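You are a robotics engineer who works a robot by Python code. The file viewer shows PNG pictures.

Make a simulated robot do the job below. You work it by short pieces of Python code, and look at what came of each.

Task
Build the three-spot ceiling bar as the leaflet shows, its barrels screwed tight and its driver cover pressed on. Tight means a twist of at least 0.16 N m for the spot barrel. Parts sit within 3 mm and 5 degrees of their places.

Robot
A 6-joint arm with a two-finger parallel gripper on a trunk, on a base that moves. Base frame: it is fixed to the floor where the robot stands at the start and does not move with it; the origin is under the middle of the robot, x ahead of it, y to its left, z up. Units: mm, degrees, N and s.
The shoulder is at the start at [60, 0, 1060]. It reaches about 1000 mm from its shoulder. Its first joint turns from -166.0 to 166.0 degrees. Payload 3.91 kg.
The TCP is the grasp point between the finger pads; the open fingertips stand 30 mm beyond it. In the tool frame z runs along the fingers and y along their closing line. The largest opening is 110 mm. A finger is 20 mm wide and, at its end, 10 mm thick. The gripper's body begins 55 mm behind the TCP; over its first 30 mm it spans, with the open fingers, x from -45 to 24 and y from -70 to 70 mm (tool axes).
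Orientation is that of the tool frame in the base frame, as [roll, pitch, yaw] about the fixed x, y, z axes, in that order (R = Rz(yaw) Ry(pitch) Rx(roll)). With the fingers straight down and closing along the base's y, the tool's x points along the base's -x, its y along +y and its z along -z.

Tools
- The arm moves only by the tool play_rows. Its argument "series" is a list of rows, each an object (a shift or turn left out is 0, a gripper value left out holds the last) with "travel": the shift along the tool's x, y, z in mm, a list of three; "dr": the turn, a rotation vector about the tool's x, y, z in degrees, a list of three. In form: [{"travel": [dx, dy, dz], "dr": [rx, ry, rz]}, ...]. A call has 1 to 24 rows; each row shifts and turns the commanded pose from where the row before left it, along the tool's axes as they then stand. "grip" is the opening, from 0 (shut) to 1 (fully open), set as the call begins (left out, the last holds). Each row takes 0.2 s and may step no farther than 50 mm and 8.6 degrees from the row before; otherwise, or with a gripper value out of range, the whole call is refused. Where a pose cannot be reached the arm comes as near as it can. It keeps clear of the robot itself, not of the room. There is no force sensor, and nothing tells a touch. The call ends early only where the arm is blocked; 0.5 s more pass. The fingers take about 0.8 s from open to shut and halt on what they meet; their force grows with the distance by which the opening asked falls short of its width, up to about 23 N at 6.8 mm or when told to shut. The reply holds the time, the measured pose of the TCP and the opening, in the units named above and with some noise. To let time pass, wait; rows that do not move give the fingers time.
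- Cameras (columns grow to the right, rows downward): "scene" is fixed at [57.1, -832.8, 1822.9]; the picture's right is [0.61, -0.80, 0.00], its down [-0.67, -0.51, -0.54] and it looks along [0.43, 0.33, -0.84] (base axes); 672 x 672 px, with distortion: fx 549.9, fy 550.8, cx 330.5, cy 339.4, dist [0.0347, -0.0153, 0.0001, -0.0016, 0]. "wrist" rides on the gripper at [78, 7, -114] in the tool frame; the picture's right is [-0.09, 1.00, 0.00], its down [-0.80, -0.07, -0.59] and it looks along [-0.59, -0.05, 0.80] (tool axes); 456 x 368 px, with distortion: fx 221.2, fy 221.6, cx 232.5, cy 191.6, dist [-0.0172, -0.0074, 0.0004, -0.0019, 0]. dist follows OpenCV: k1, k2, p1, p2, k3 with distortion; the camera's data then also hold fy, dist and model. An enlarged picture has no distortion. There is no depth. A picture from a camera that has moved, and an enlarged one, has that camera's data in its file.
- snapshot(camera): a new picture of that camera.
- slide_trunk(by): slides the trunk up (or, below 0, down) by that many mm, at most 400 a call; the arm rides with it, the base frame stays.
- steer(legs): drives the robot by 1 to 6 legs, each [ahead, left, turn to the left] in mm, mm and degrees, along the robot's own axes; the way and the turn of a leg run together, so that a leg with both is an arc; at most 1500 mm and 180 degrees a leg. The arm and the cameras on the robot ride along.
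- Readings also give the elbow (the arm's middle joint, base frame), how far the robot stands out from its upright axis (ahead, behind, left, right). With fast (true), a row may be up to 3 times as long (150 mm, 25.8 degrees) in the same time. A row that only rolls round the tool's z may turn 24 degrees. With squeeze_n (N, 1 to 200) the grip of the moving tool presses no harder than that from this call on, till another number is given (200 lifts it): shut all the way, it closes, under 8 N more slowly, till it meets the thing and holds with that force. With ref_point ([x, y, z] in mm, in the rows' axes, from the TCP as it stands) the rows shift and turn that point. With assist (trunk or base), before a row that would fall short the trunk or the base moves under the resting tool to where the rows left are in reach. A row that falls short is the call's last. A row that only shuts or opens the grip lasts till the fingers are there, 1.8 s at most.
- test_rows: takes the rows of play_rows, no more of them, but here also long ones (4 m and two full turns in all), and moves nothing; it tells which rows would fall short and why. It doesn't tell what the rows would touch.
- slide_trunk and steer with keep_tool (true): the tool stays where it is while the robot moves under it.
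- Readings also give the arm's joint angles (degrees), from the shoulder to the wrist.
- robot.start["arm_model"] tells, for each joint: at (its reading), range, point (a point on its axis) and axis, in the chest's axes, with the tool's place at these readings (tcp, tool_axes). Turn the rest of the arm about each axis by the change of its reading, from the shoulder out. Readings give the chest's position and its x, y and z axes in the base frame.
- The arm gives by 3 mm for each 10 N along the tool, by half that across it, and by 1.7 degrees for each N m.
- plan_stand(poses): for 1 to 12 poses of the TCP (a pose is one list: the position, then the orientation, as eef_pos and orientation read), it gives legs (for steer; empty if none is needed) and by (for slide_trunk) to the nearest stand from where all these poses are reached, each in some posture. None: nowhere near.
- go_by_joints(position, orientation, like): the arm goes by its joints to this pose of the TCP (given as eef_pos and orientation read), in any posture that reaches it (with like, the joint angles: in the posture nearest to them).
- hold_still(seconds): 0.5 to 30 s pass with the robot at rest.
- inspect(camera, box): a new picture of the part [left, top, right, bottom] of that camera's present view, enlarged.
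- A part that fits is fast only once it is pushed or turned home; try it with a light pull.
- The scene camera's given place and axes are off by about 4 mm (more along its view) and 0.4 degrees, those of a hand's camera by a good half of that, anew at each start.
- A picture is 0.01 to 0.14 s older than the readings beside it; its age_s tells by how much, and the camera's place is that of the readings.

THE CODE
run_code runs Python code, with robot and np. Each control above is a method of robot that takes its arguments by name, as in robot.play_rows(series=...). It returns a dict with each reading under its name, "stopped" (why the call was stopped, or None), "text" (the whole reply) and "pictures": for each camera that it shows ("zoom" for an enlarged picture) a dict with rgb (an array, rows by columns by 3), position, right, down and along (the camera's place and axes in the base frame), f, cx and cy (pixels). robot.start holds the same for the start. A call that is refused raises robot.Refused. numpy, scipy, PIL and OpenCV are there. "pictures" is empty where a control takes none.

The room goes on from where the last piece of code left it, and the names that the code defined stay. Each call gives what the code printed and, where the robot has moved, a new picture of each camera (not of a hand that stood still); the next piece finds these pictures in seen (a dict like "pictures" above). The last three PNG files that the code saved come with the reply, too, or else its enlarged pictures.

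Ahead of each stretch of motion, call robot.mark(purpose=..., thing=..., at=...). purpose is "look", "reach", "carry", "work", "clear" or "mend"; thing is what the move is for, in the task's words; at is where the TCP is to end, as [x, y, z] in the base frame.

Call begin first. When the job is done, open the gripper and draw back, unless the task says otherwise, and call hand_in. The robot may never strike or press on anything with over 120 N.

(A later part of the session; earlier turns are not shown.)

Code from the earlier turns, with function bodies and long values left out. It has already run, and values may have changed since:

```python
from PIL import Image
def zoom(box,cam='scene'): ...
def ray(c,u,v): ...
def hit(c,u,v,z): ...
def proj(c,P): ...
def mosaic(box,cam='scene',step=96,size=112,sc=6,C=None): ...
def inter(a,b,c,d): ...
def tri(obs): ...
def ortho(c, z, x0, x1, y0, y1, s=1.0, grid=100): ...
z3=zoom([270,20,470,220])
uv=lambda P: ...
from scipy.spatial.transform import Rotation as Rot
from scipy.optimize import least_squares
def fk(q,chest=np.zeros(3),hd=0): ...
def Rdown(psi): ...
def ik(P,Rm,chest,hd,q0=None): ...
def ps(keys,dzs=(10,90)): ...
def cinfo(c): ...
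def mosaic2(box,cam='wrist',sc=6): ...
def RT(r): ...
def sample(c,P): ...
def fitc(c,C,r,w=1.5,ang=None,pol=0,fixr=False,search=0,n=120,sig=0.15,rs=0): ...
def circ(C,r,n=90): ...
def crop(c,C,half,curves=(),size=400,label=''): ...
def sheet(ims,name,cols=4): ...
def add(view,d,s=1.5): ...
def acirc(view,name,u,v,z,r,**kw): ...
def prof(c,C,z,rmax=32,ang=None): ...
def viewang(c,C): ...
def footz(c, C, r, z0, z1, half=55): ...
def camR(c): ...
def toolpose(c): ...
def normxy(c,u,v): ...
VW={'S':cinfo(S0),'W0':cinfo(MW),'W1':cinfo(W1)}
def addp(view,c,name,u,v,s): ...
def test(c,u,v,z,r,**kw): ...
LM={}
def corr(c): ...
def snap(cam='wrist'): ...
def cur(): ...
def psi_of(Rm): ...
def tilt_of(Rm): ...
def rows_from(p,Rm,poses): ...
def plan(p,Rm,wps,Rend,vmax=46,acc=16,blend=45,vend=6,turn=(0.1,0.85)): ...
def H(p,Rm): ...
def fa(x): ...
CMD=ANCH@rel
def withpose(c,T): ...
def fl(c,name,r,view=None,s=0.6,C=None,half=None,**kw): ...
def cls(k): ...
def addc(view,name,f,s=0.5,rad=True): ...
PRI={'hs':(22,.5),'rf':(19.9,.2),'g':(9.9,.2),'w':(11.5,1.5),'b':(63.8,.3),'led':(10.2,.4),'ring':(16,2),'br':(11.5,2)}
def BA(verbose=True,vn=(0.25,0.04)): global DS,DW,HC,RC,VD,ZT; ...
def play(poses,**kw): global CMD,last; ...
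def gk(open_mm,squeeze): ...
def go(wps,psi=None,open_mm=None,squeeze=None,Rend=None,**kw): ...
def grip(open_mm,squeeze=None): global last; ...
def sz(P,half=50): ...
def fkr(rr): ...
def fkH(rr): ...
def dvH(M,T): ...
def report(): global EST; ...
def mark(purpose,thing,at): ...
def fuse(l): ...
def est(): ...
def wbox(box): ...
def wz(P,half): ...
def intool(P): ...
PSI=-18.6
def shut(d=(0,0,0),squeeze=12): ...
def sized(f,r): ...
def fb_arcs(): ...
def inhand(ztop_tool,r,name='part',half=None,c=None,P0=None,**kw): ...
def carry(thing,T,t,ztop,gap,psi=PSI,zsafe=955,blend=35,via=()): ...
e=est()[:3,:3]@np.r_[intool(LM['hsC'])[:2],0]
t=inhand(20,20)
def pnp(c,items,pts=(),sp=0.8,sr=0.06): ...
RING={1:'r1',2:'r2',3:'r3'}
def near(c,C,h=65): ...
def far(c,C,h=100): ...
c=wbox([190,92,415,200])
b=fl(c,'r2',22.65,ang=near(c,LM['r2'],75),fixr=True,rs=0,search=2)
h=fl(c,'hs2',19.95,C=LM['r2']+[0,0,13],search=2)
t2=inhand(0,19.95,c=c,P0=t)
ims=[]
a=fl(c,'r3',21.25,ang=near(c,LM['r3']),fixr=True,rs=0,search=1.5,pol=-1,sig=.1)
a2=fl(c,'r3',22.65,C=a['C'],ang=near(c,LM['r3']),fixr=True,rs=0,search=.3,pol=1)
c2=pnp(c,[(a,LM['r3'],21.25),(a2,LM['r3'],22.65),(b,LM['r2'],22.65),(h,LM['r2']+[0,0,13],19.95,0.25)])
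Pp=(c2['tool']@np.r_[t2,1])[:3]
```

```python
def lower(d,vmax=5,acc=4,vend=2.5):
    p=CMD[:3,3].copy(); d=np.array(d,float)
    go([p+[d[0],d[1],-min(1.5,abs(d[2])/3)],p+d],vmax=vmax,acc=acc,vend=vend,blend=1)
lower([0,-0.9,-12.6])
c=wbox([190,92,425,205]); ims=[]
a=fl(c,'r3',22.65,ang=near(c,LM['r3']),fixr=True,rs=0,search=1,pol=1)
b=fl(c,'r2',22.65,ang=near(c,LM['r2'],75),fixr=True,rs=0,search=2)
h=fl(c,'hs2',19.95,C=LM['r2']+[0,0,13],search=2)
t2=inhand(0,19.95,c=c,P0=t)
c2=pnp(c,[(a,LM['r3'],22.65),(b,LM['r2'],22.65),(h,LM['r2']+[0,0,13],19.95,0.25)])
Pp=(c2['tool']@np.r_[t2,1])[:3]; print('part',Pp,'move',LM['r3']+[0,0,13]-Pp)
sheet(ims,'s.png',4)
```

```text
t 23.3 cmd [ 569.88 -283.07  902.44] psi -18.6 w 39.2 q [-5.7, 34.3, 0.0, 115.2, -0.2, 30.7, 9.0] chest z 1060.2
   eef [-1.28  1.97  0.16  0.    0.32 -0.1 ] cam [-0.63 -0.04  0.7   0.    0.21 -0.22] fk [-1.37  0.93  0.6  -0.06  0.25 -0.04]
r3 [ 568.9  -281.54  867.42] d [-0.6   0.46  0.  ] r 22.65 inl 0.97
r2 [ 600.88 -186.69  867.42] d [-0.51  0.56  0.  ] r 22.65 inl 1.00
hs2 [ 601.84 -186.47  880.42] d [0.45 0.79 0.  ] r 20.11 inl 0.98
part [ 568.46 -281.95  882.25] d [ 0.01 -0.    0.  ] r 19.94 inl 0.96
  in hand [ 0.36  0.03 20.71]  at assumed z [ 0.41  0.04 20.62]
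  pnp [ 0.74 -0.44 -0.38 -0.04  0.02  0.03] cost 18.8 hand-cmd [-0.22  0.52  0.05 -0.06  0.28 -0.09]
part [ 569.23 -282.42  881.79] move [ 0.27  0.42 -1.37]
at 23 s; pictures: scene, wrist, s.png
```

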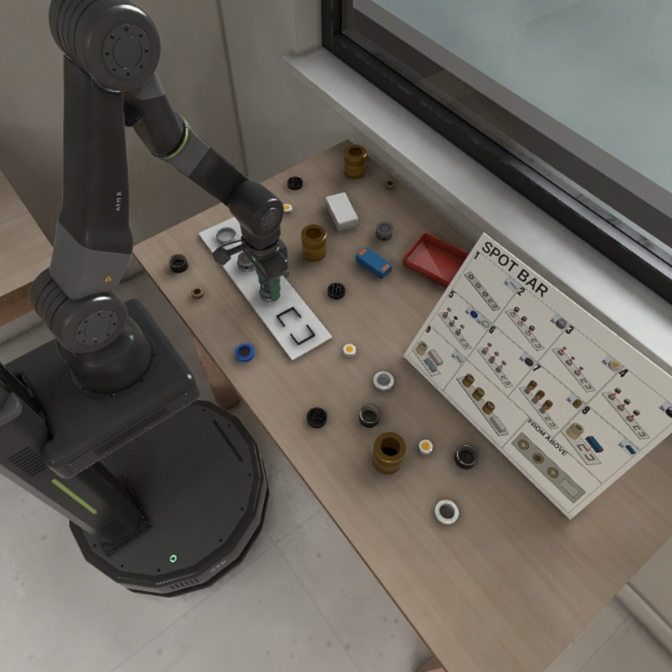

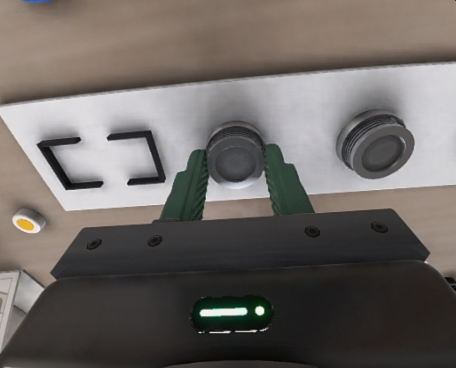

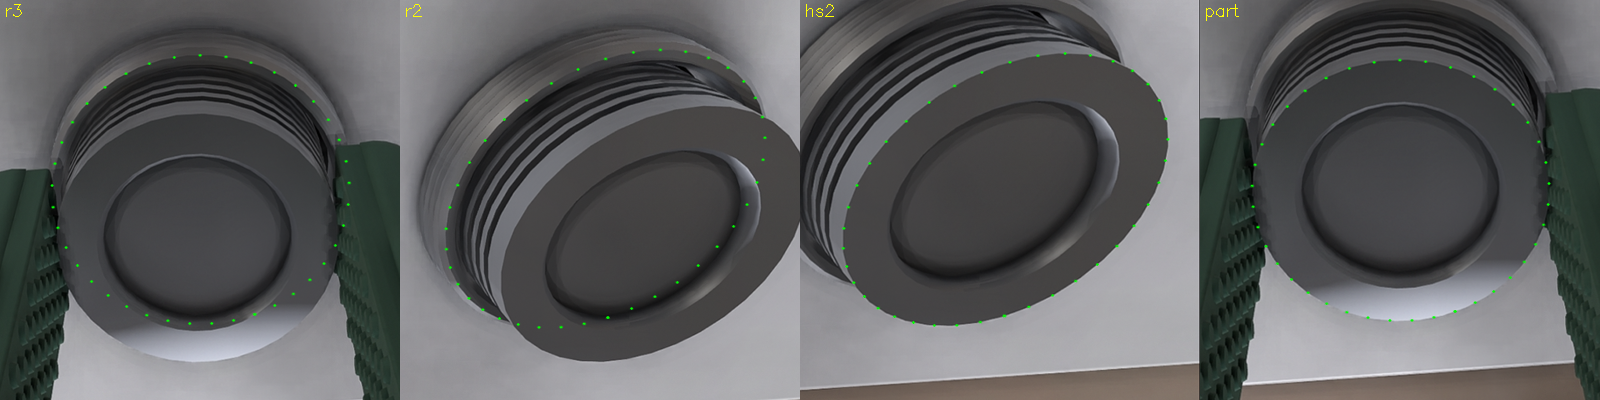

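```python
def release_and_reach(thing_old,open_rel,thing,T,ztcp,psi,open_mm,zsafe,via=(),blend=35):
    p=CMD[:3,3].copy(); mark('clear',thing_old,[p[0],p[1],zsafe]); grip(open_rel)
    tgt=np.r_[np.array(T[:2]),ztcp]; mark('reach',thing,tgt)
    go([np.r_[p[:2],zsafe],*via,np.r_[tgt[:2],zsafe],tgt],psi=psi,open_mm=open_mm,blend=blend,vend=3,acc=15)
release_and_reach('heat sink',56,'heat sink',LM['hsA'],896.5,-19,60,975)
c=wbox([20,20,440,200]); Image.fromarray(c['rgb']).save('w.png'); ims=[]
VW['W7']=c['nom']; W7=c
f=fl(c,'hsA',19.95,'W7',1.0,search=2.5); print(intool(sized(f,19.95)))
```

```text
t 24.1 cmd [ 569.88 -283.07  902.44] psi -18.6 w 56.5 q [-5.6, 34.4, 0.0, 115.1, -0.1, 30.7, 8.9] chest z 1060.2
   eef [-0.18  0.17 -0.14  0.    0.32 -0.1 ] cam [-0.19 -1.58  0.08  0.08  0.19 -0.23] fk [-1.19  0.19  0.23 -0.    0.23 -0.14]
t 27.1 cmd [ 871.24 -378.39  896.5 ] psi -19.0 w 60.5 q [-1.8, 62.3, 0.0, 53.7, 0.0, 63.8, 5.5] chest z 1060.6
   eef [-1.14 -1.51 -2.4   0.    0.   -0.2 ] cam [-0.06 -1.18 -2.09 -0.02  0.   -0.32] fk [-0.13 -1.93 -0.59 -0.01 -0.11 -0.22]
hsA [ 870.17 -378.08  874.04] d [-1.07  0.31  0.  ] r 19.95 inl 0.96
[ 1.02  1.41 20.2 ]
at 27 s; pictures: scene, wrist
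```

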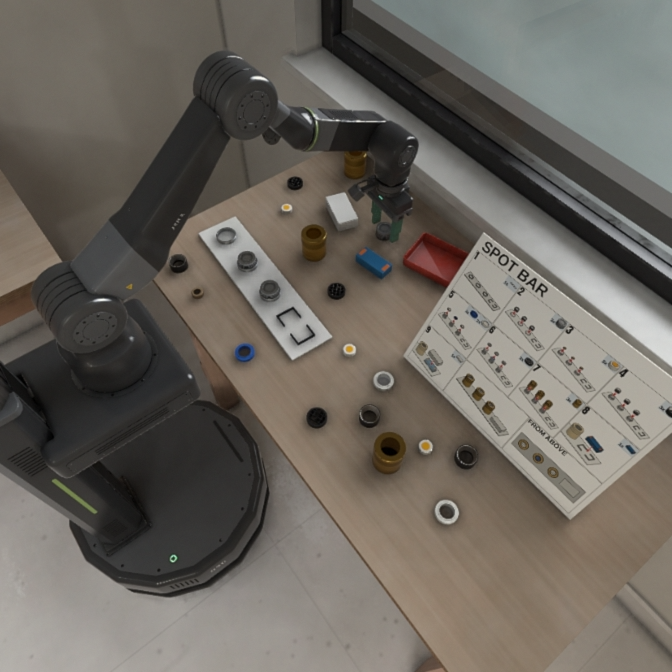

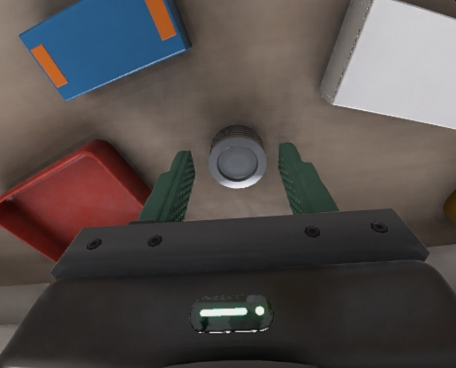

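```python
SL=corr(withpose(zoom([0,250,130,368],'wrist'),est())); SR=corr(withpose(zoom([356,220,456,368],'wrist'),est()))
Image.fromarray(np.hstack([SL['rgb'],SR['rgb']])).save('sill.png')
W7full=corr(withpose(snap(),est()))
shut()
t=inhand(20.5,19.95)
carry('heat sink',LM['r1'],t,LM['r1'][2]+13.7,14,zsafe=980)
c=wbox([45,95,280,210]); ims=[]
a=fl(c,'r1',21.25,ang=near(c,LM['r1']),fixr=True,rs=0,search=1.5,pol=-1,sig=.1)
a2=fl(c,'r1',22.65,C=a['C'],ang=near(c,LM['r1']),fixr=True,rs=0,search=.3,pol=1)
b=fl(c,'r2',22.65,ang=near(c,LM['r2'],75),fixr=True,rs=0,search=1.5,pol=1)
h=fl(c,'hs2',19.95,C=LM['r2']+[0,0,13.7],search=2)
t2=inhand(0,19.95,c=c,P0=t)
c2=pnp(c,[(a,LM['r1'],21.25),(a2,LM['r1'],22.65),(b,LM['r2'],22.65),(h,LM['r2']+[0,0,13.7],19.95,0.25)])
Pp=(c2['tool']@np.r_[t2,1])[:3]; print('part',Pp,'move',LM['r1']+[0,0,13.7]-Pp)
sheet(ims,'s.png',5)
```

```text
t 28.7 cmd [ 871.24 -378.39  896.5 ] psi -19.0 w 39.5 q [-1.8, 62.4, 0.0, 53.5, 0.0, 64.2, 5.5] chest z 1060.6
   eef [-1.04 -1.41 -2.   -0.06  0.13 -0.2 ] cam [ 0.11 -1.87 -0.73  0.02  0.1  -0.22] fk [-0.42 -1.86 -0.69  0.06  0.19 -0.22]
part [ 869.49 -379.55  874.63] d [-1.23  0.48  0.  ] r 19.93 inl 0.96
  in hand [ 1.24  0.05 20.66]  at assumed z [ 1.32  0.05 20.5 ]
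t 32.0 cmd [634.43 -92.94 915.77] psi -18.6 w 39.5 q [-34.9, 35.8, 0.0, 106.8, -0.2, 37.4, 38.3] chest z 1059.6
   eef [-0.53  1.14  0.63 -0.19  0.06 -0.1 ] cam [-0.52  1.62  0.15 -0.15  0.13 -0.23] fk [ 0.35  0.75  0.47 -0.14 -0.01 -0.16]
r1 [632.34 -91.66 867.42] d [-0.94  0.85  0.  ] r 21.25 inl 1.00
r1 [632.35 -91.67 867.42] d [ 0.01 -0.01  0.  ] r 22.65 inl 1.00
r2 [ 600.48 -186.44  867.42] d [-0.9   0.81  0.  ] r 22.65 inl 0.89
hs2 [ 600.73 -186.99  881.12] d [-0.66  0.26  0.  ] r 19.98 inl 0.96
part [632.75 -91.2  895.5 ] d [ 0.03 -0.03  0.  ] r 19.95 inl 0.93
  in hand [ 1.22  0.03 20.63]  at assumed z [ 1.2   0.03 20.66]
  pnp [ 0.96 -0.89 -0.15  0.02 -0.   -0.02] cost 9.2 hand-cmd [ 0.43  0.5   0.24 -0.14  0.06 -0.18]
part [633.7  -92.08 895.39] move [ -0.42  -0.43 -14.27]
at 32 s; pictures: scene, wrist, sill.png, s.png
```

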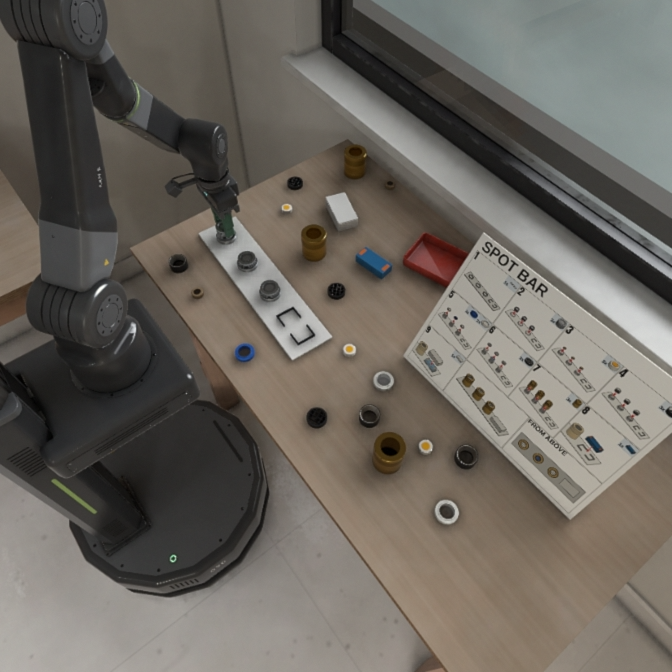

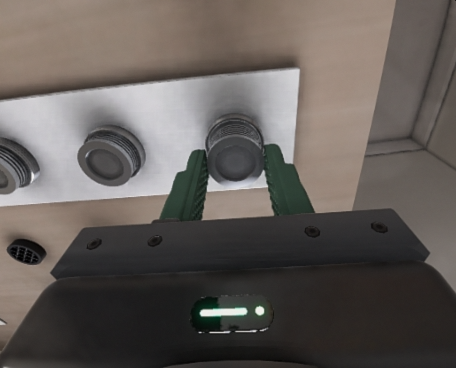

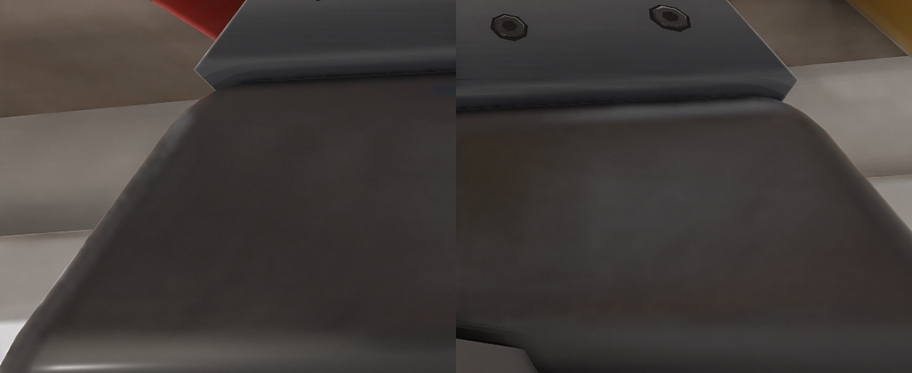

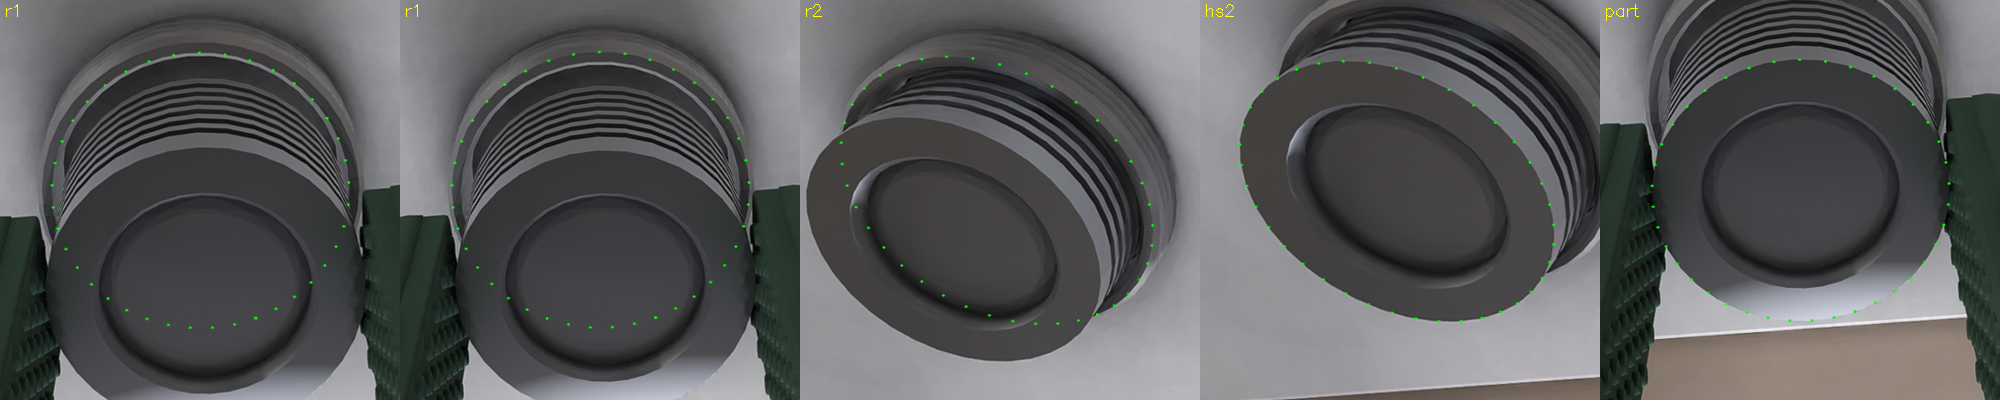

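```python
lower([-0.3,-0.3,-14.6])
c=wbox([35,95,280,215]); ims=[]
a2=fl(c,'r1',22.65,ang=near(c,LM['r1']),fixr=True,rs=0,search=1,pol=1)
b=fl(c,'r2',22.65,ang=near(c,LM['r2'],75),fixr=True,rs=0,search=1.5,pol=1)
h=fl(c,'hs2',19.95,C=LM['r2']+[0,0,14],search=2)
t2=inhand(0,19.95,c=c,P0=t)
c2=pnp(c,[(a2,LM['r1'],22.65),(b,LM['r2'],22.65),(h,LM['r2']+[0,0,14],19.95,0.25)])
Pp=(c2['tool']@np.r_[t2,1])[:3]; print('part',Pp,'move',LM['r1']+[0,0,14]-Pp)
C=h['C']; fi=fitc(c,C,14.3,search=.2,rs=.6); print('recess mouth',fi['C']-C,fi['r'],fi['inl'])
sheet([crop(c,C,22,[circ(C,fi['r'],50),circ(C-[0,0,3],13.5,50),circ(C-[0,0,4],13.5,50),circ(C-[0,0,5],13.5,50)],900),crop(c,C,22,[],900)],'s2.png',2)
sheet(ims,'s.png',4)
# sill: lower front edge and upper front edge
def plane(c,a,b):
    o,d1=ray(c,*a); _,d2=ray(c,*b); n=np.cross(d1,d2); return n/np.linalg.norm(n),o
cz=corr(z3)
for nm,pw,ps in [('lower',[(SL,(0,236)),(SL,(90,230)),(SR,(415,176))],((45,165),(640,640))),('upper',[(SL,(5,321))],((42,130),(672,618)))]:
    n,o=plane(cz,*ps)
    for cc,pp in pw:
        oo,d=ray(cc,*pp); P=oo+d*((o-oo)@n)/(d@n); print(nm,P,uv(P))
```

```text
t 33.1 cmd [634.13 -93.24 901.17] psi -18.6 w 39.5 q [-34.8, 37.7, 0.0, 107.2, -0.1, 35.1, 38.1] chest z 1059.6
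   eef [-0.13  0.64  0.43 -0.09  0.03 -0.1 ] cam [-0.02  0.74  1.72  0.02  0.07 -0.24] fk [ 0.11  0.42  0.89 -0.08  0.01 -0.13]
r1 [633.04 -91.77 867.42] d [-0.23  0.74  0.  ] r 22.65 inl 0.91
r2 [ 601.13 -186.55  867.42] d [-0.26  0.71  0.  ] r 22.65 inl 0.89
hs2 [ 601.28 -186.83  881.42] d [-0.11  0.43  0.  ] r 19.93 inl 0.99
part [632.95 -92.17 881.59] d [ 0.07 -0.04  0.  ] r 19.94 inl 0.94
  in hand [ 1.13  0.03 20.7 ]  at assumed z [ 1.16  0.03 20.66]
  pnp [ 0.27 -0.77 -0.13  0.   -0.    0.  ] cost 3.1 hand-cmd [ 0.19 -0.08  0.94 -0.05  0.04 -0.16]
part [633.24 -92.95 881.41] move [0.03 0.44 0.  ]
recess mouth [ 0.   -0.06  0.  ] 14.264801743249174 0.75
lower [ 938.49 -736.35  897.7 ] [1102.73 -454.92  897.7 ]
lower [ 948.75 -696.01  898.24] [1101.7  -413.31  898.24]
lower [1070.99 -233.66  899.45] [1094.26   64.87  899.45]
upper [ 953.52 -719.83  923.91] [1112.74 -434.95  923.91]
at 33 s; pictures: scene, wrist, s2.png, s.png
```

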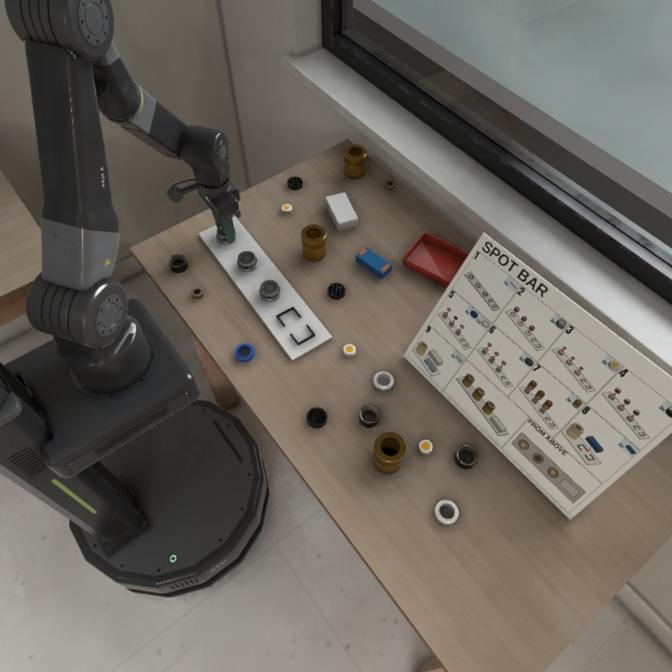

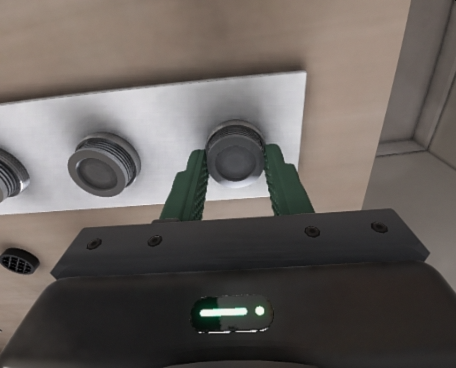

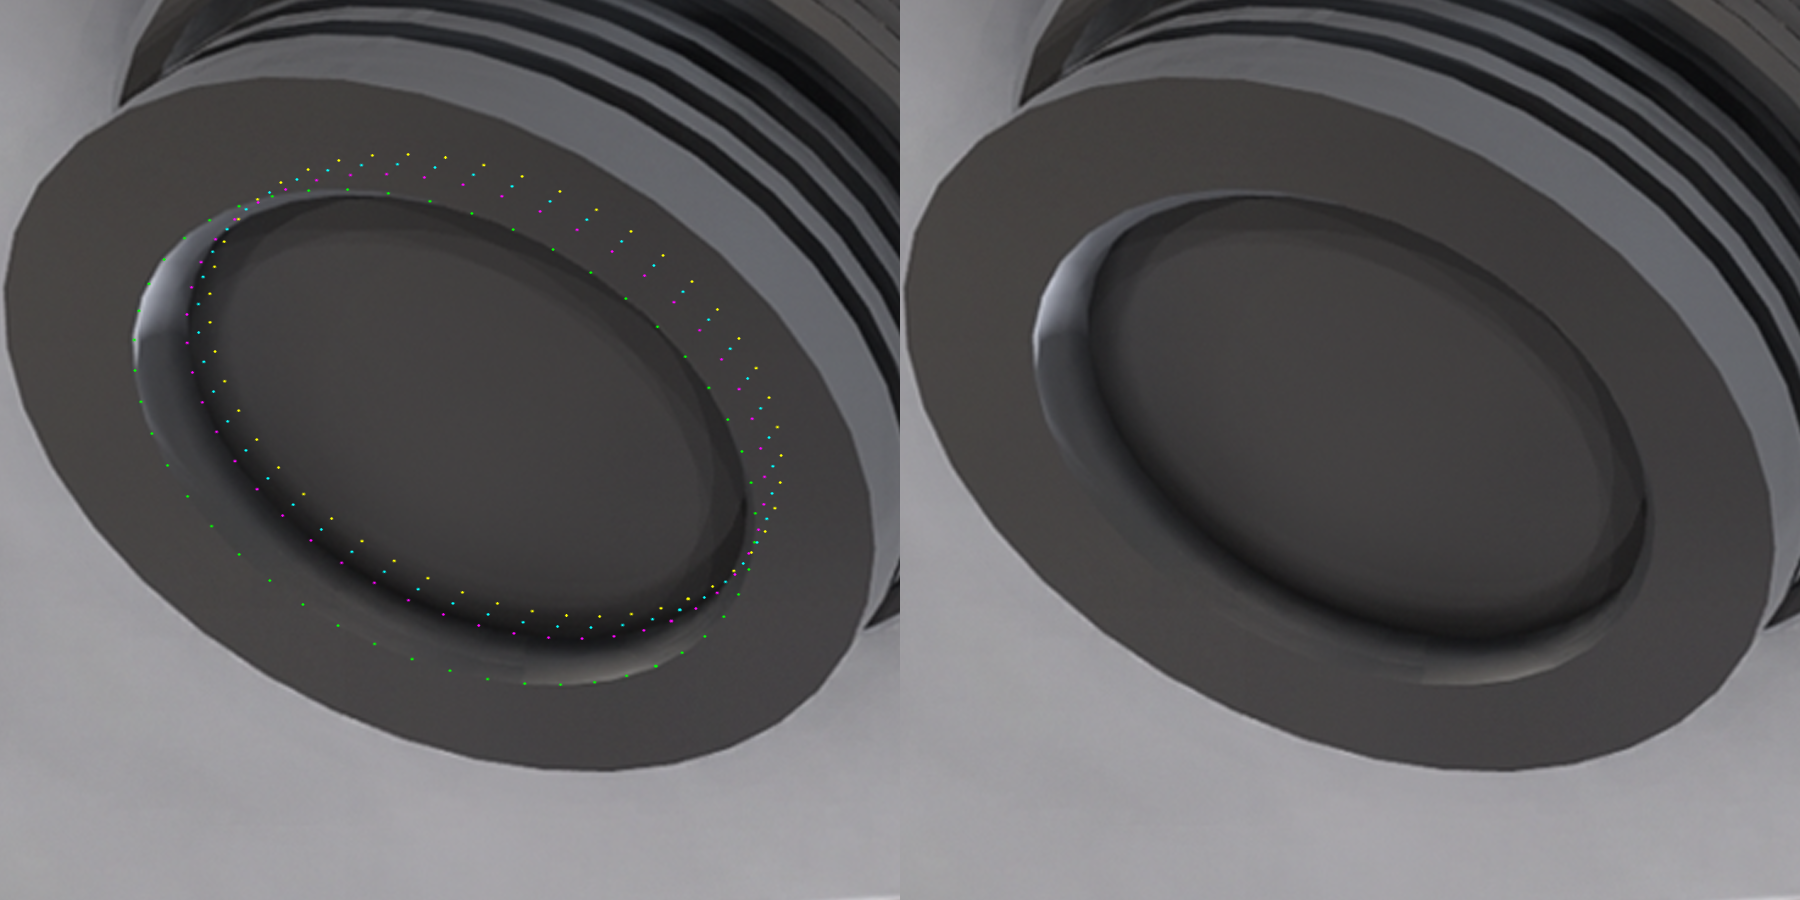

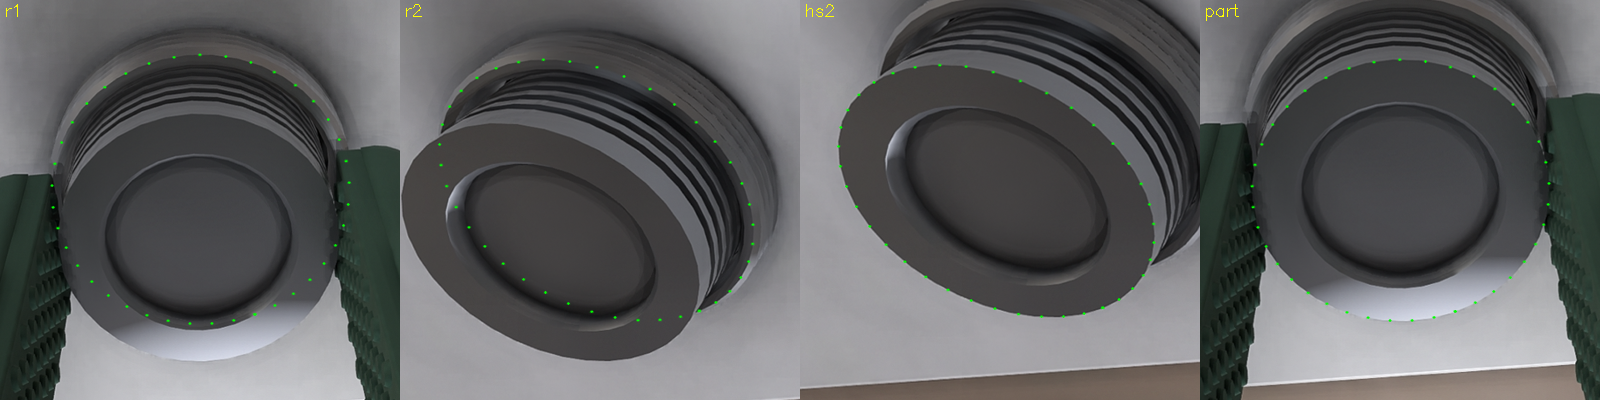

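```python
PRI['hs']=(24,.15); PRI['ring']=(16,.3); PRI['w']=(12.4,1)
x=BA(vn=(0.45,0.06))
ZR=LM['r2'][2]
release_and_reach('heat sink',56,'LED',LM['ledA'],ZT+30+5,-12,46,935,blend=30)
c=wz(LM['ledA'],24); ims=[]
f=fl(c,'ledA',8,search=2.5); print(intool(f['C']),intool(sized(f,8.0)))
sheet(ims+[crop(c,f['C'],24,[],400)],'s.png',2)
```

```text
cost 18.1 n 272 153
scene [ 0.    0.11 -0.06  3.02 -4.16  3.35] [0.07 0.08 0.04 1.83 1.39 1.07]
wrist [-0.07 -0.16 -0.06 -1.61  0.4   1.73] [0.1  0.07 0.06 0.23 0.33 0.78]
table,fy,fx [850.8    1.1    9.61] [0.8  0.25 0.13]
{'hs': 23.92, 'rf': 19.82, 'g': 9.88, 'w': 12.86, 'b': 63.76, 'led': 10.97, 'ring': 16.56, 'br': 12.94} {'hs': 19.91, 'rf': 19.93, 'g': 16.49, 'w': 13.43, 'b': 17.38, 'led': 7.99, 'ring': 22.66}
W0 [-0.06 -0.01  0.   -0.02  0.4  -0.01]
W1 [ 0.01 -0.    0.04 -0.03 -0.25  0.35]
W2 [-0.    0.03 -0.03  0.13  0.02 -0.15]
W3 [ 0.01 -0.02  0.01  0.19 -0.08  0.28]
W4 [ 0.02  0.02 -0.03  0.19 -0.29 -0.27]
W6 [-0.01 -0.01  0.02 -0.18  0.47 -0.1 ]
W7 [-0.01 -0.01 -0.   -0.18  0.27  0.01]
res W2 (-1, 1) [-0.2 -2. ]
spacing 99.99 [632.96 -92.28 867.36] [ 601.11 -187.06  867.37] [ 569.26 -281.84  867.38]
t 33.9 cmd [634.13 -93.24 901.17] psi -18.6 w 55.4 q [-34.7, 37.9, 0.0, 107.2, -0.1, 35.0, 38.0] chest z 1059.6
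   eef [-0.53  0.24 -0.87 -0.16  0.16 -0.1 ] cam [-0.36 -0.16 -1.13 -0.13  0.26 -0.18] fk [ 0.12 -0.23 -0.52 -0.11  0.11 -0.13]
t 35.8 cmd [ 791.13 -143.54  885.8 ] psi -12.0 w 46.0 q [-24.0, 51.4, 0.0, 80.0, -0.1, 48.8, 20.4] chest z 1059.3
   eef [-0.03 -1.56  0.1  -0.15  0.24  0.2 ] cam [-0.19 -0.38  0.72 -0.14  0.25  0.09] fk [-1.36 -0.62 -0.25 -0.12  0.25  0.15]
ledA [ 791.63 -142.97  861.78] d [0.5  0.57 0.  ] r 8.00 inl 0.95
[-0.37  1.72 24.43] [-0.39  1.72 24.46]
at 36 s; pictures: scene, wrist, s.png
```

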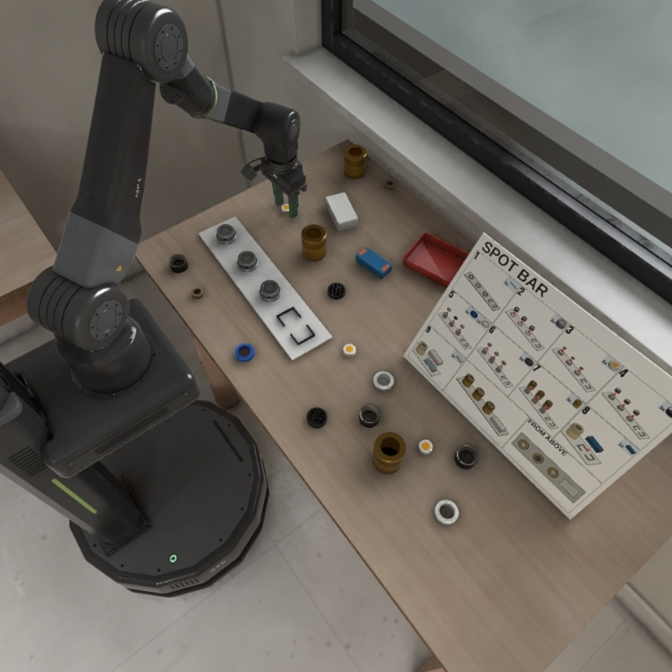

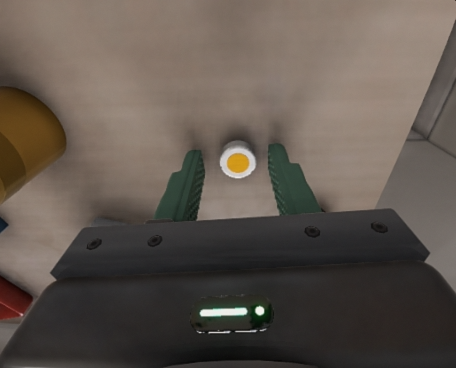

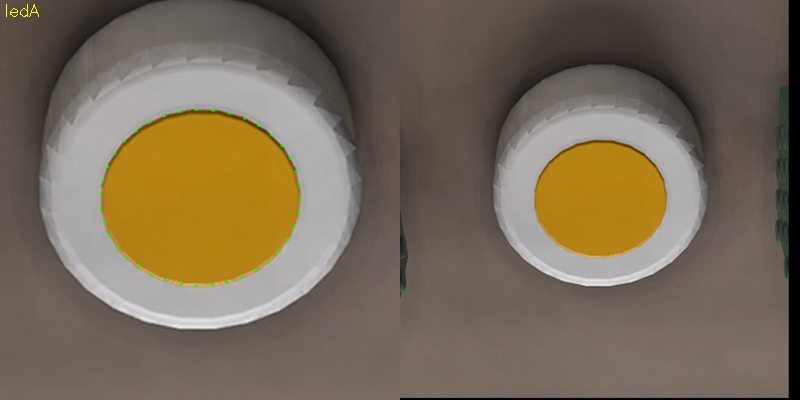

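```python
def centre_shut(tl,zwant,squeeze=12,gain=0.8):
    e=est()[:3,:3]@np.r_[tl[:2],0]*gain; e[2]=zwant-tl[2]
    shut(e,squeeze)
def seatxy(i): return LM[RING[i]]
def barpose(c,tgt,nb,tops):
    """pose from collars; tops: list of (i, dz above collar top, r, kwargs, sigma)"""
    items=[]
    for i in nb:
        f=fl(c,RING[i],22.65,ang=near(c,LM[RING[i]],70),fixr=True,rs=0,search=1.8,pol=1)
        if f and f['inl']>.6: items.append((f,LM[RING[i]],22.65))
    return items
centre_shut(intool(f['C']),23.7,squeeze=10)
ims=[]
t=inhand(23.7,8,half=18,ang=None)
HS={i:LM[RING[i]]+[0,0,14] for i in (1,2,3)}
carry('LED',HS[1]+[0,-.3,0],t,HS[1][2]+8,7,zsafe=945,blend=25)
c=wbox([45,95,280,210])
a=fl(c,'r1',22.65,ang=near(c,LM['r1']),fixr=True,rs=0,search=1.5,pol=1)
b=fl(c,'r2',22.65,ang=near(c,LM['r2'],75),fixr=True,rs=0,search=1.5,pol=1)
h2=fl(c,'hs2',19.95,C=HS[2],search=2)
h1=fl(c,'hs1',19.95,C=HS[1],search=2,ang=fb_arcs())
t2=inhand(0,8,c=c,P0=t,ang=None)
sheet(ims,'s.png',3)
```

```text
t 37.3 cmd [ 791.7  -142.26  885.08] psi -12.0 w 25.3 q [-24.1, 51.6, 0.0, 79.8, 0.0, 48.7, 20.5] chest z 1059.3
   eef [ 0.9  -0.64  0.12 -0.06  0.22  0.2 ] cam [-0.18 -1.3  -0.06 -0.08  0.17  0.13] fk [-0.57 -0.57 -0.71 -0.03  0.17  0.08]
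part [ 791.53 -143.14  861.41] d [-0.46  0.11  0.  ] r 8.02 inl 1.00
  in hand [ 0.65  0.03 23.39]  at assumed z [ 0.47  0.02 23.7 ]
t 39.3 cmd [633.56 -92.82 919.75] psi -18.6 w 25.4 q [-34.7, 35.3, 0.0, 106.9, 0.2, 37.8, 37.7] chest z 1059.9
   eef [-0.46  1.02  0.55  0.09 -0.03  0.  ] cam [-0.14 -1.11 -0.24  0.09  0.19 -0.14] fk [-1.03  0.11 -0.42  0.09  0.07 -0.07]
r1 [633.06 -91.85 867.36] d [0.1  0.43 0.  ] r 22.65 inl 1.00
r2 [ 601.06 -187.12  867.37] d [-0.05 -0.06  0.  ] r 22.65 inl 0.89
hs2 [ 601.31 -187.64  881.37] d [ 0.2  -0.58  0.  ] r 20.06 inl 0.96
hs1 [633.24 -92.41 881.36] d [ 0.28 -0.13  0.  ] r 20.08 inl 0.71
part [632.64 -92.6  896.52] d [ 0.01 -0.01  0.  ] r 8.01 inl 0.96
  in hand [ 0.69  0.03 23.29]  at assumed z [ 0.63  0.03 23.39]
at 39 s; pictures: scene, wrist, s.png
```

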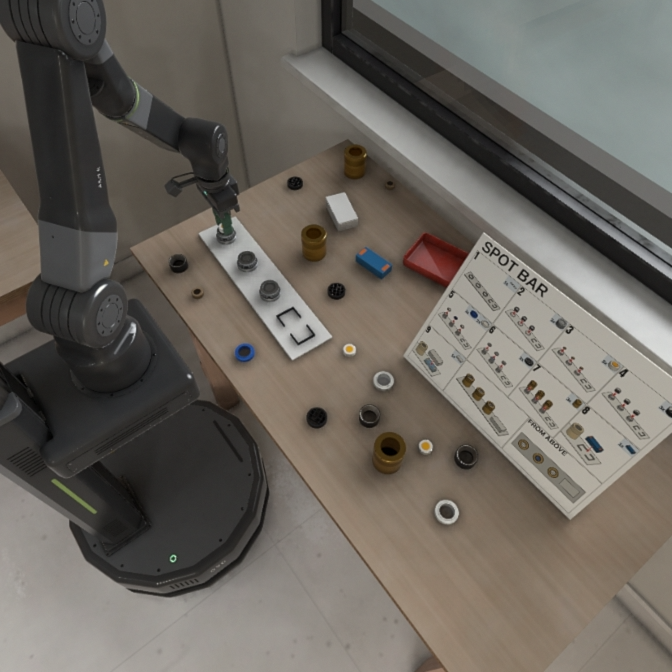

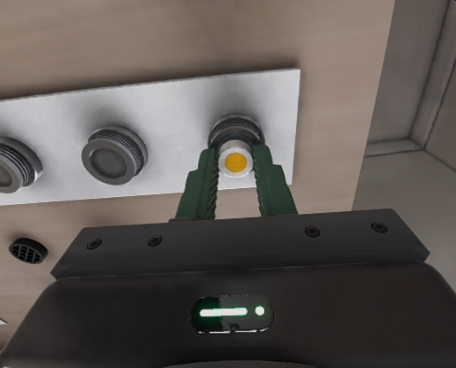

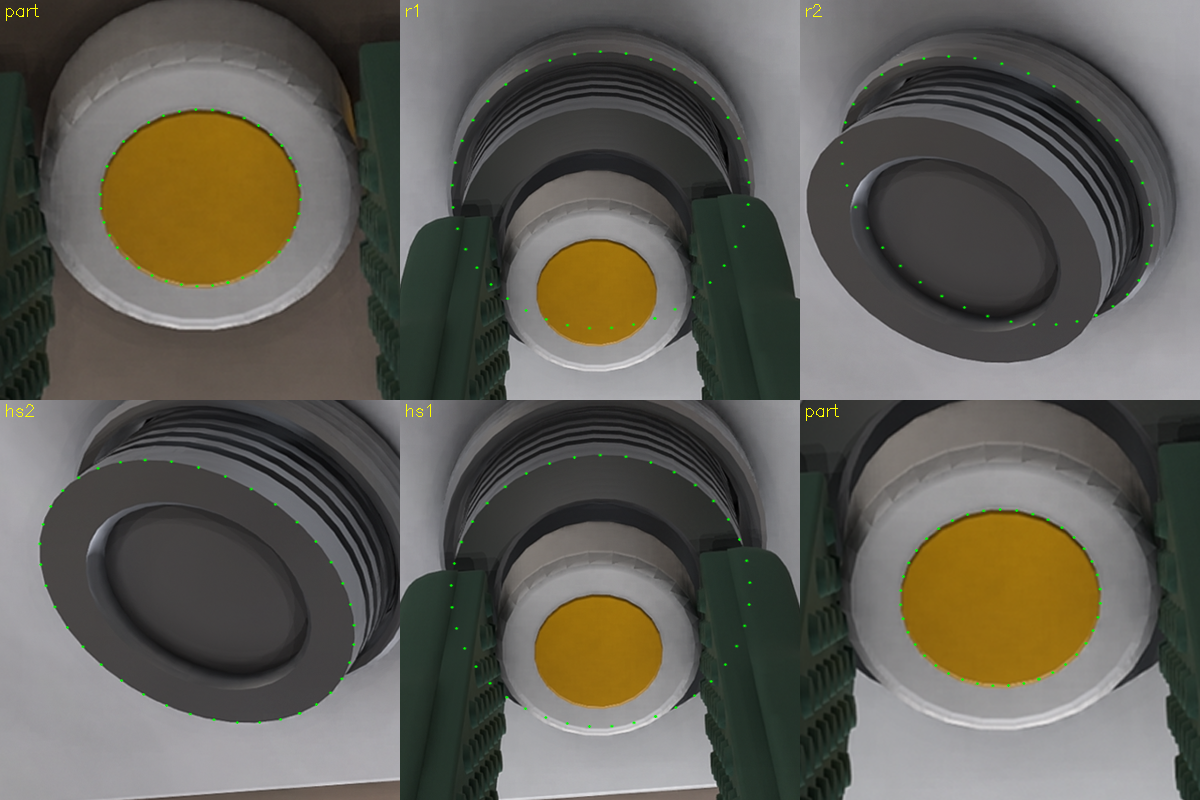

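```python
def barview(i,lo=92,hi=215):
    return wbox({1:[25,lo,285,hi],2:[25,lo,440,hi],3:[185,lo,440,hi]}[i])
def survey(i,t,rp,dz_part,dz_seat,r_seat,c=None,pk={},sk={},nbtop=None):
    """returns the move that seats the held part's top at collar top + dz_part over the seat feature of stack i"""
    global ims,cS
    c=c or barview(i); ims=[]; items=[]
    for j in {1:(1,2),2:(1,2,3),3:(2,3)}[i]:
        f=fl(c,RING[j],22.65,ang=near(c,LM[RING[j]],68),fixr=True,rs=0,search=1.6,pol=1)
        if f and f['inl']>.6: items.append((f,LM[RING[j]],22.65))
    t2=inhand(0,rp,c=c,P0=t,**pk)
    c2=pnp(c,items); cS=c2
    Cs=LM[RING[i]]+[0,0,dz_seat]; k=dict(ang=near(c2,Cs,62),fixr=True,rs=0,search=1.2); k.update(sk)
    fs=fl(c2,'seat',r_seat,C=Cs,**k) if r_seat else None
    S=fs['C'] if fs else Cs
    Pp=(c2['tool']@np.r_[t2,1])[:3]; mv=np.r_[S[:2],LM[RING[i]][2]+dz_part]-Pp
    print('PART-collar',Pp-LM[RING[i]],'SEAT-collar',S-LM[RING[i]],'MOVE',mv)
    sheet(ims,'s.png',len(ims)); return mv,t2
mv,t2=survey(1,t,8,22,14,19.95,c=c,pk=dict(ang=None))
lower(mv+[0,0,-0.6])
mv,t2=survey(1,t2,8,22,14,19.95,pk=dict(ang=None))
```

```text
r1 [633.05 -91.85 867.36] d [0.09 0.43 0.  ] r 22.65 inl 1.00
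r2 [ 601.06 -187.13  867.37] d [-0.05 -0.07  0.  ] r 22.65 inl 0.89
part [632.64 -92.6  896.52] d [ 0.01 -0.01  0.  ] r 8.01 inl 0.96
  in hand [ 0.69  0.03 23.29]  at assumed z [ 0.63  0.03 23.39]
  pnp [ 0.2  -0.53 -1.02 -0.   -0.    0.02] cost 1.8 hand-cmd [-0.1  -0.58 -0.87  0.09  0.08 -0.05]
seat [632.96 -92.75 881.36] d [-0.   -0.47  0.  ] r 19.95 inl 1.00
PART-collar [-0.17 -0.83 28.23] SEAT-collar [-0.   -0.47 14.  ] MOVE [ 0.17  0.36 -6.23]
t 40.4 cmd [633.73 -92.46 912.92] psi -18.6 w 25.4 q [-34.9, 36.2, 0.0, 107.1, 0.1, 36.8, 37.9] chest z 1059.9
   eef [-1.23  0.66  0.48  0.09 -0.03 -0.  ] cam [-1.22  0.12  0.45  0.03  0.25 -0.14] fk [-1.83  0.76 -0.2  -0.    0.14  0.  ]
r1 [632.53 -92.63 867.36] d [-0.43 -0.34  0.  ] r 22.65 inl 1.00
r2 [ 600.6  -187.85  867.37] d [-0.51 -0.78  0.  ] r 22.65 inl 0.87
part [631.83 -91.81 890.1 ] d [ 0.02 -0.    0.  ] r 8.01 inl 0.93
  in hand [ 0.72  0.04 23.19]  at assumed z [ 0.67  0.03 23.29]
  pnp [ 0.67  0.24 -0.85  0.01 -0.   -0.  ] cost 1.4 hand-cmd [-0.55  0.63 -0.38  0.05  0.12 -0.05]
seat [632.59 -92.03 881.36] d [-0.37  0.25  0.  ] r 19.95 inl 0.97
PART-collar [-0.5   0.74 21.99] SEAT-collar [-0.37  0.25 14.  ] MOVE [ 0.13 -0.49  0.01]
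at 40 s; pictures: scene, wrist, s.png
```

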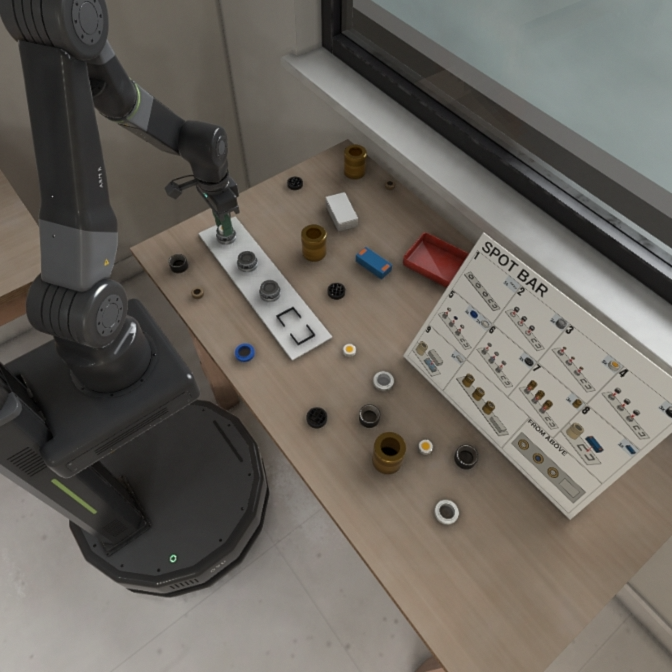

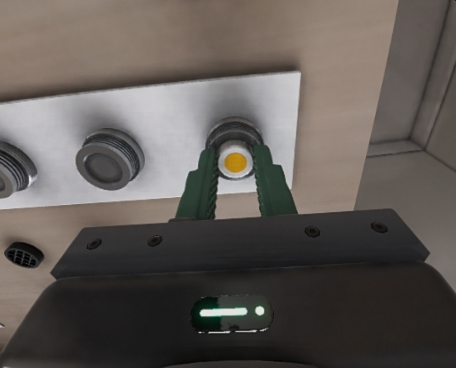

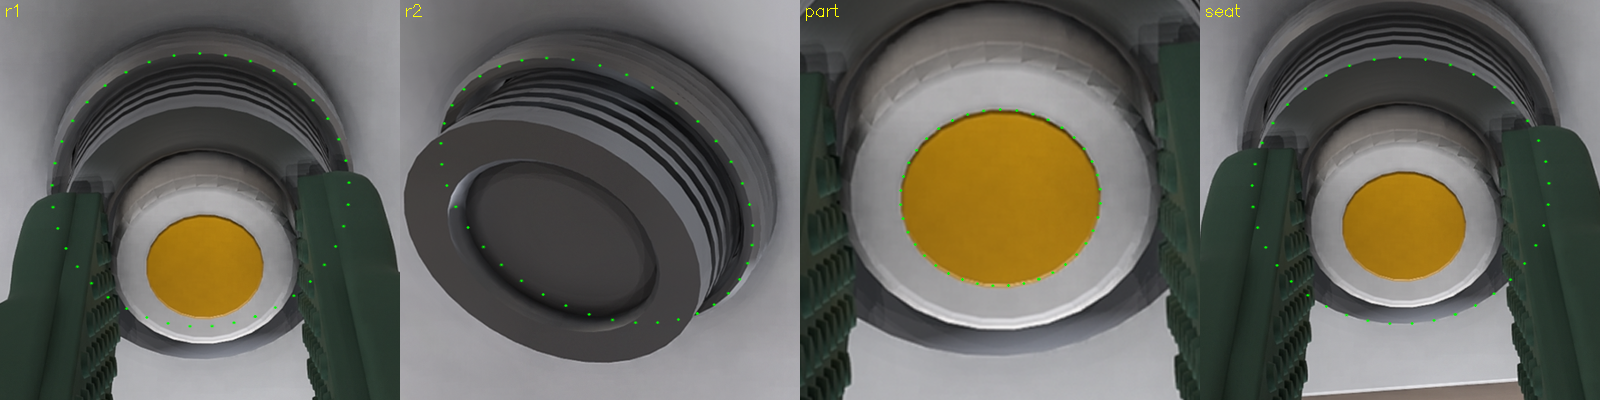

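```python
release_and_reach('LED',40,'LED',LM['ledB'],ZT+30+4.5,-28,46,945,blend=30)
c=wz(LM['ledB'],24); ims=[]
f=fl(c,'ledB',8,search=2.5); tl=intool(sized(f,8.0)); print(intool(f['C']),tl)
s=sz(LM['r1']); ims.append(crop(s,LM['r1']+[0,0,12],36,[circ(LM['r1'],22.65,40),circ(LM['r1']+[0,0,22],8,30)],400))
sheet(ims,'s.png',2)
```

```text
t 41.1 cmd [633.73 -92.46 912.92] psi -18.6 w 40.2 q [-34.9, 36.3, 0.0, 107.1, 0.1, 36.8, 37.9] chest z 1059.9
   eef [ 0.07  0.46 -0.92  0.13  0.06 -0.  ] cam [-0.65  0.42 -1.83  0.04  0.23 -0.08] fk [-2.08  0.67 -0.9  -0.04  0.24  0.  ]
t 44.8 cmd [ 557.63 -505.62  885.3 ] psi -28.0 w 45.8 q [24.3, 44.8, 0.0, 95.5, 0.1, 39.5, -12.1] chest z 1060.1
   eef [-1.53  0.82  0.5   0.04 -0.14  0.1 ] cam [-1.95  0.13 -0.09  0.03 -0.03 -0.  ] fk [-0.7   0.75  0.69 -0.01 -0.17  0.21]
ledB [ 557.9  -506.08  861.78] d [ 0.27 -0.46  0.  ] r 7.98 inl 0.95
[-2.18  0.09 23.73] [-2.37  0.07 24.06]
at 45 s; pictures: scene, wrist, s.png
```

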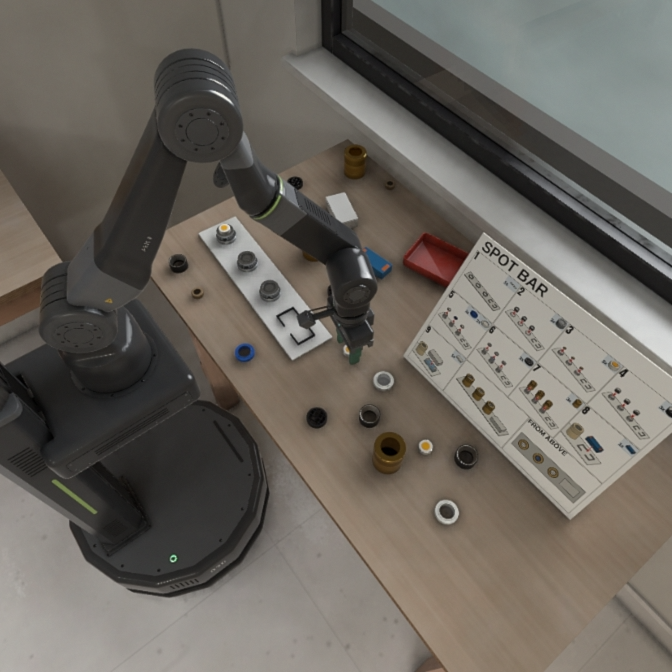

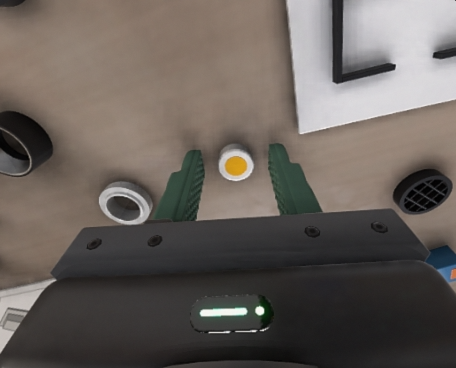

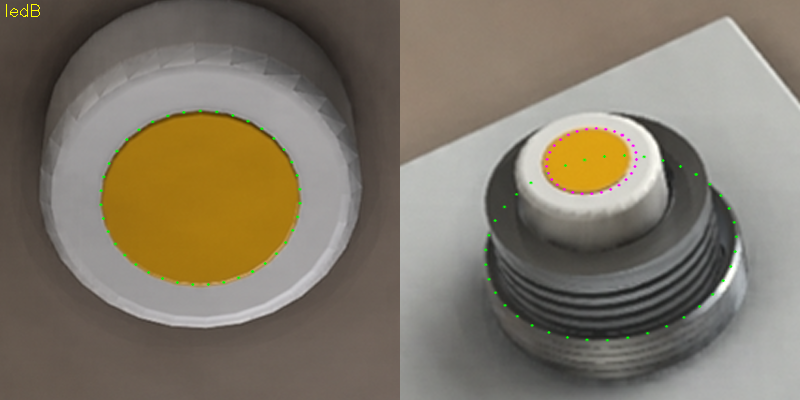

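```python
centre_shut(tl,23.6,squeeze=10)
ims=[]
t=inhand(23.6,8,half=18,ang=None)
carry('LED',HS[2]+[0.2,-.3,0],t,HS[2][2]+8,7,zsafe=948,blend=25)
mv,t2=survey(2,t,8,22,14,19.95,pk=dict(ang=None))
```

```text
t 46.2 cmd [ 559.34 -506.45  884.84] psi -28.0 w 26.0 q [24.3, 45.0, 0.0, 95.2, 0.1, 39.6, -12.0] chest z 1060.1
   eef [-2.04  0.75  0.66 -0.09 -0.18  0.1 ] cam [-2.6  -0.37  0.98 -0.09 -0.13  0.08] fk [-1.08  0.48  0.55 -0.01 -0.17  0.11]
part [ 556.72 -506.01  862.06] d [-0.37  0.29  0.  ] r 7.99 inl 0.93
  in hand [ 0.35  0.07 23.78]  at assumed z [ 0.46  0.08 23.6 ]
t 49.2 cmd [ 601.62 -187.55  920.15] psi -18.6 w 24.9 q [-22.0, 32.1, 0.0, 113.0, -0.1, 34.9, 25.2] chest z 1059.9
   eef [-0.12  1.85  2.35 -0.28  0.1  -0.  ] cam [-0.26  2.4   1.43 -0.06  0.04 -0.08] fk [-0.33  2.05  1.75 -0.06  0.02 -0.03]
r1 [633.56 -92.09 867.36] d [0.6 0.2 0. ] r 22.65 inl 1.00
r2 [ 601.59 -187.1   867.37] d [ 0.48 -0.04  0.  ] r 22.65 inl 1.00
r3 [ 569.74 -282.25  867.38] d [ 0.47 -0.41  0.  ] r 22.65 inl 1.00
part [ 601.1  -185.36  898.26] d [ 0.   -0.06  0.  ] r 7.97 inl 1.00
  in hand [ 0.03 -0.01 24.33]  at assumed z [ 0.33  0.01 23.78]
  pnp [-0.31 -0.03 -0.66  0.02 -0.01 -0.01] cost 2.0 hand-cmd [-0.51  2.09  1.23 -0.12  0.04 -0.05]
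seat [ 599.89 -186.61  881.37] d [-1.22  0.45  0.  ] r 19.95 inl 0.82
PART-collar [-0.04  1.56 29.69] SEAT-collar [-1.22  0.45 14.  ] MOVE [-1.18 -1.11 -7.69]
at 49 s; pictures: scene, wrist, s.png
```

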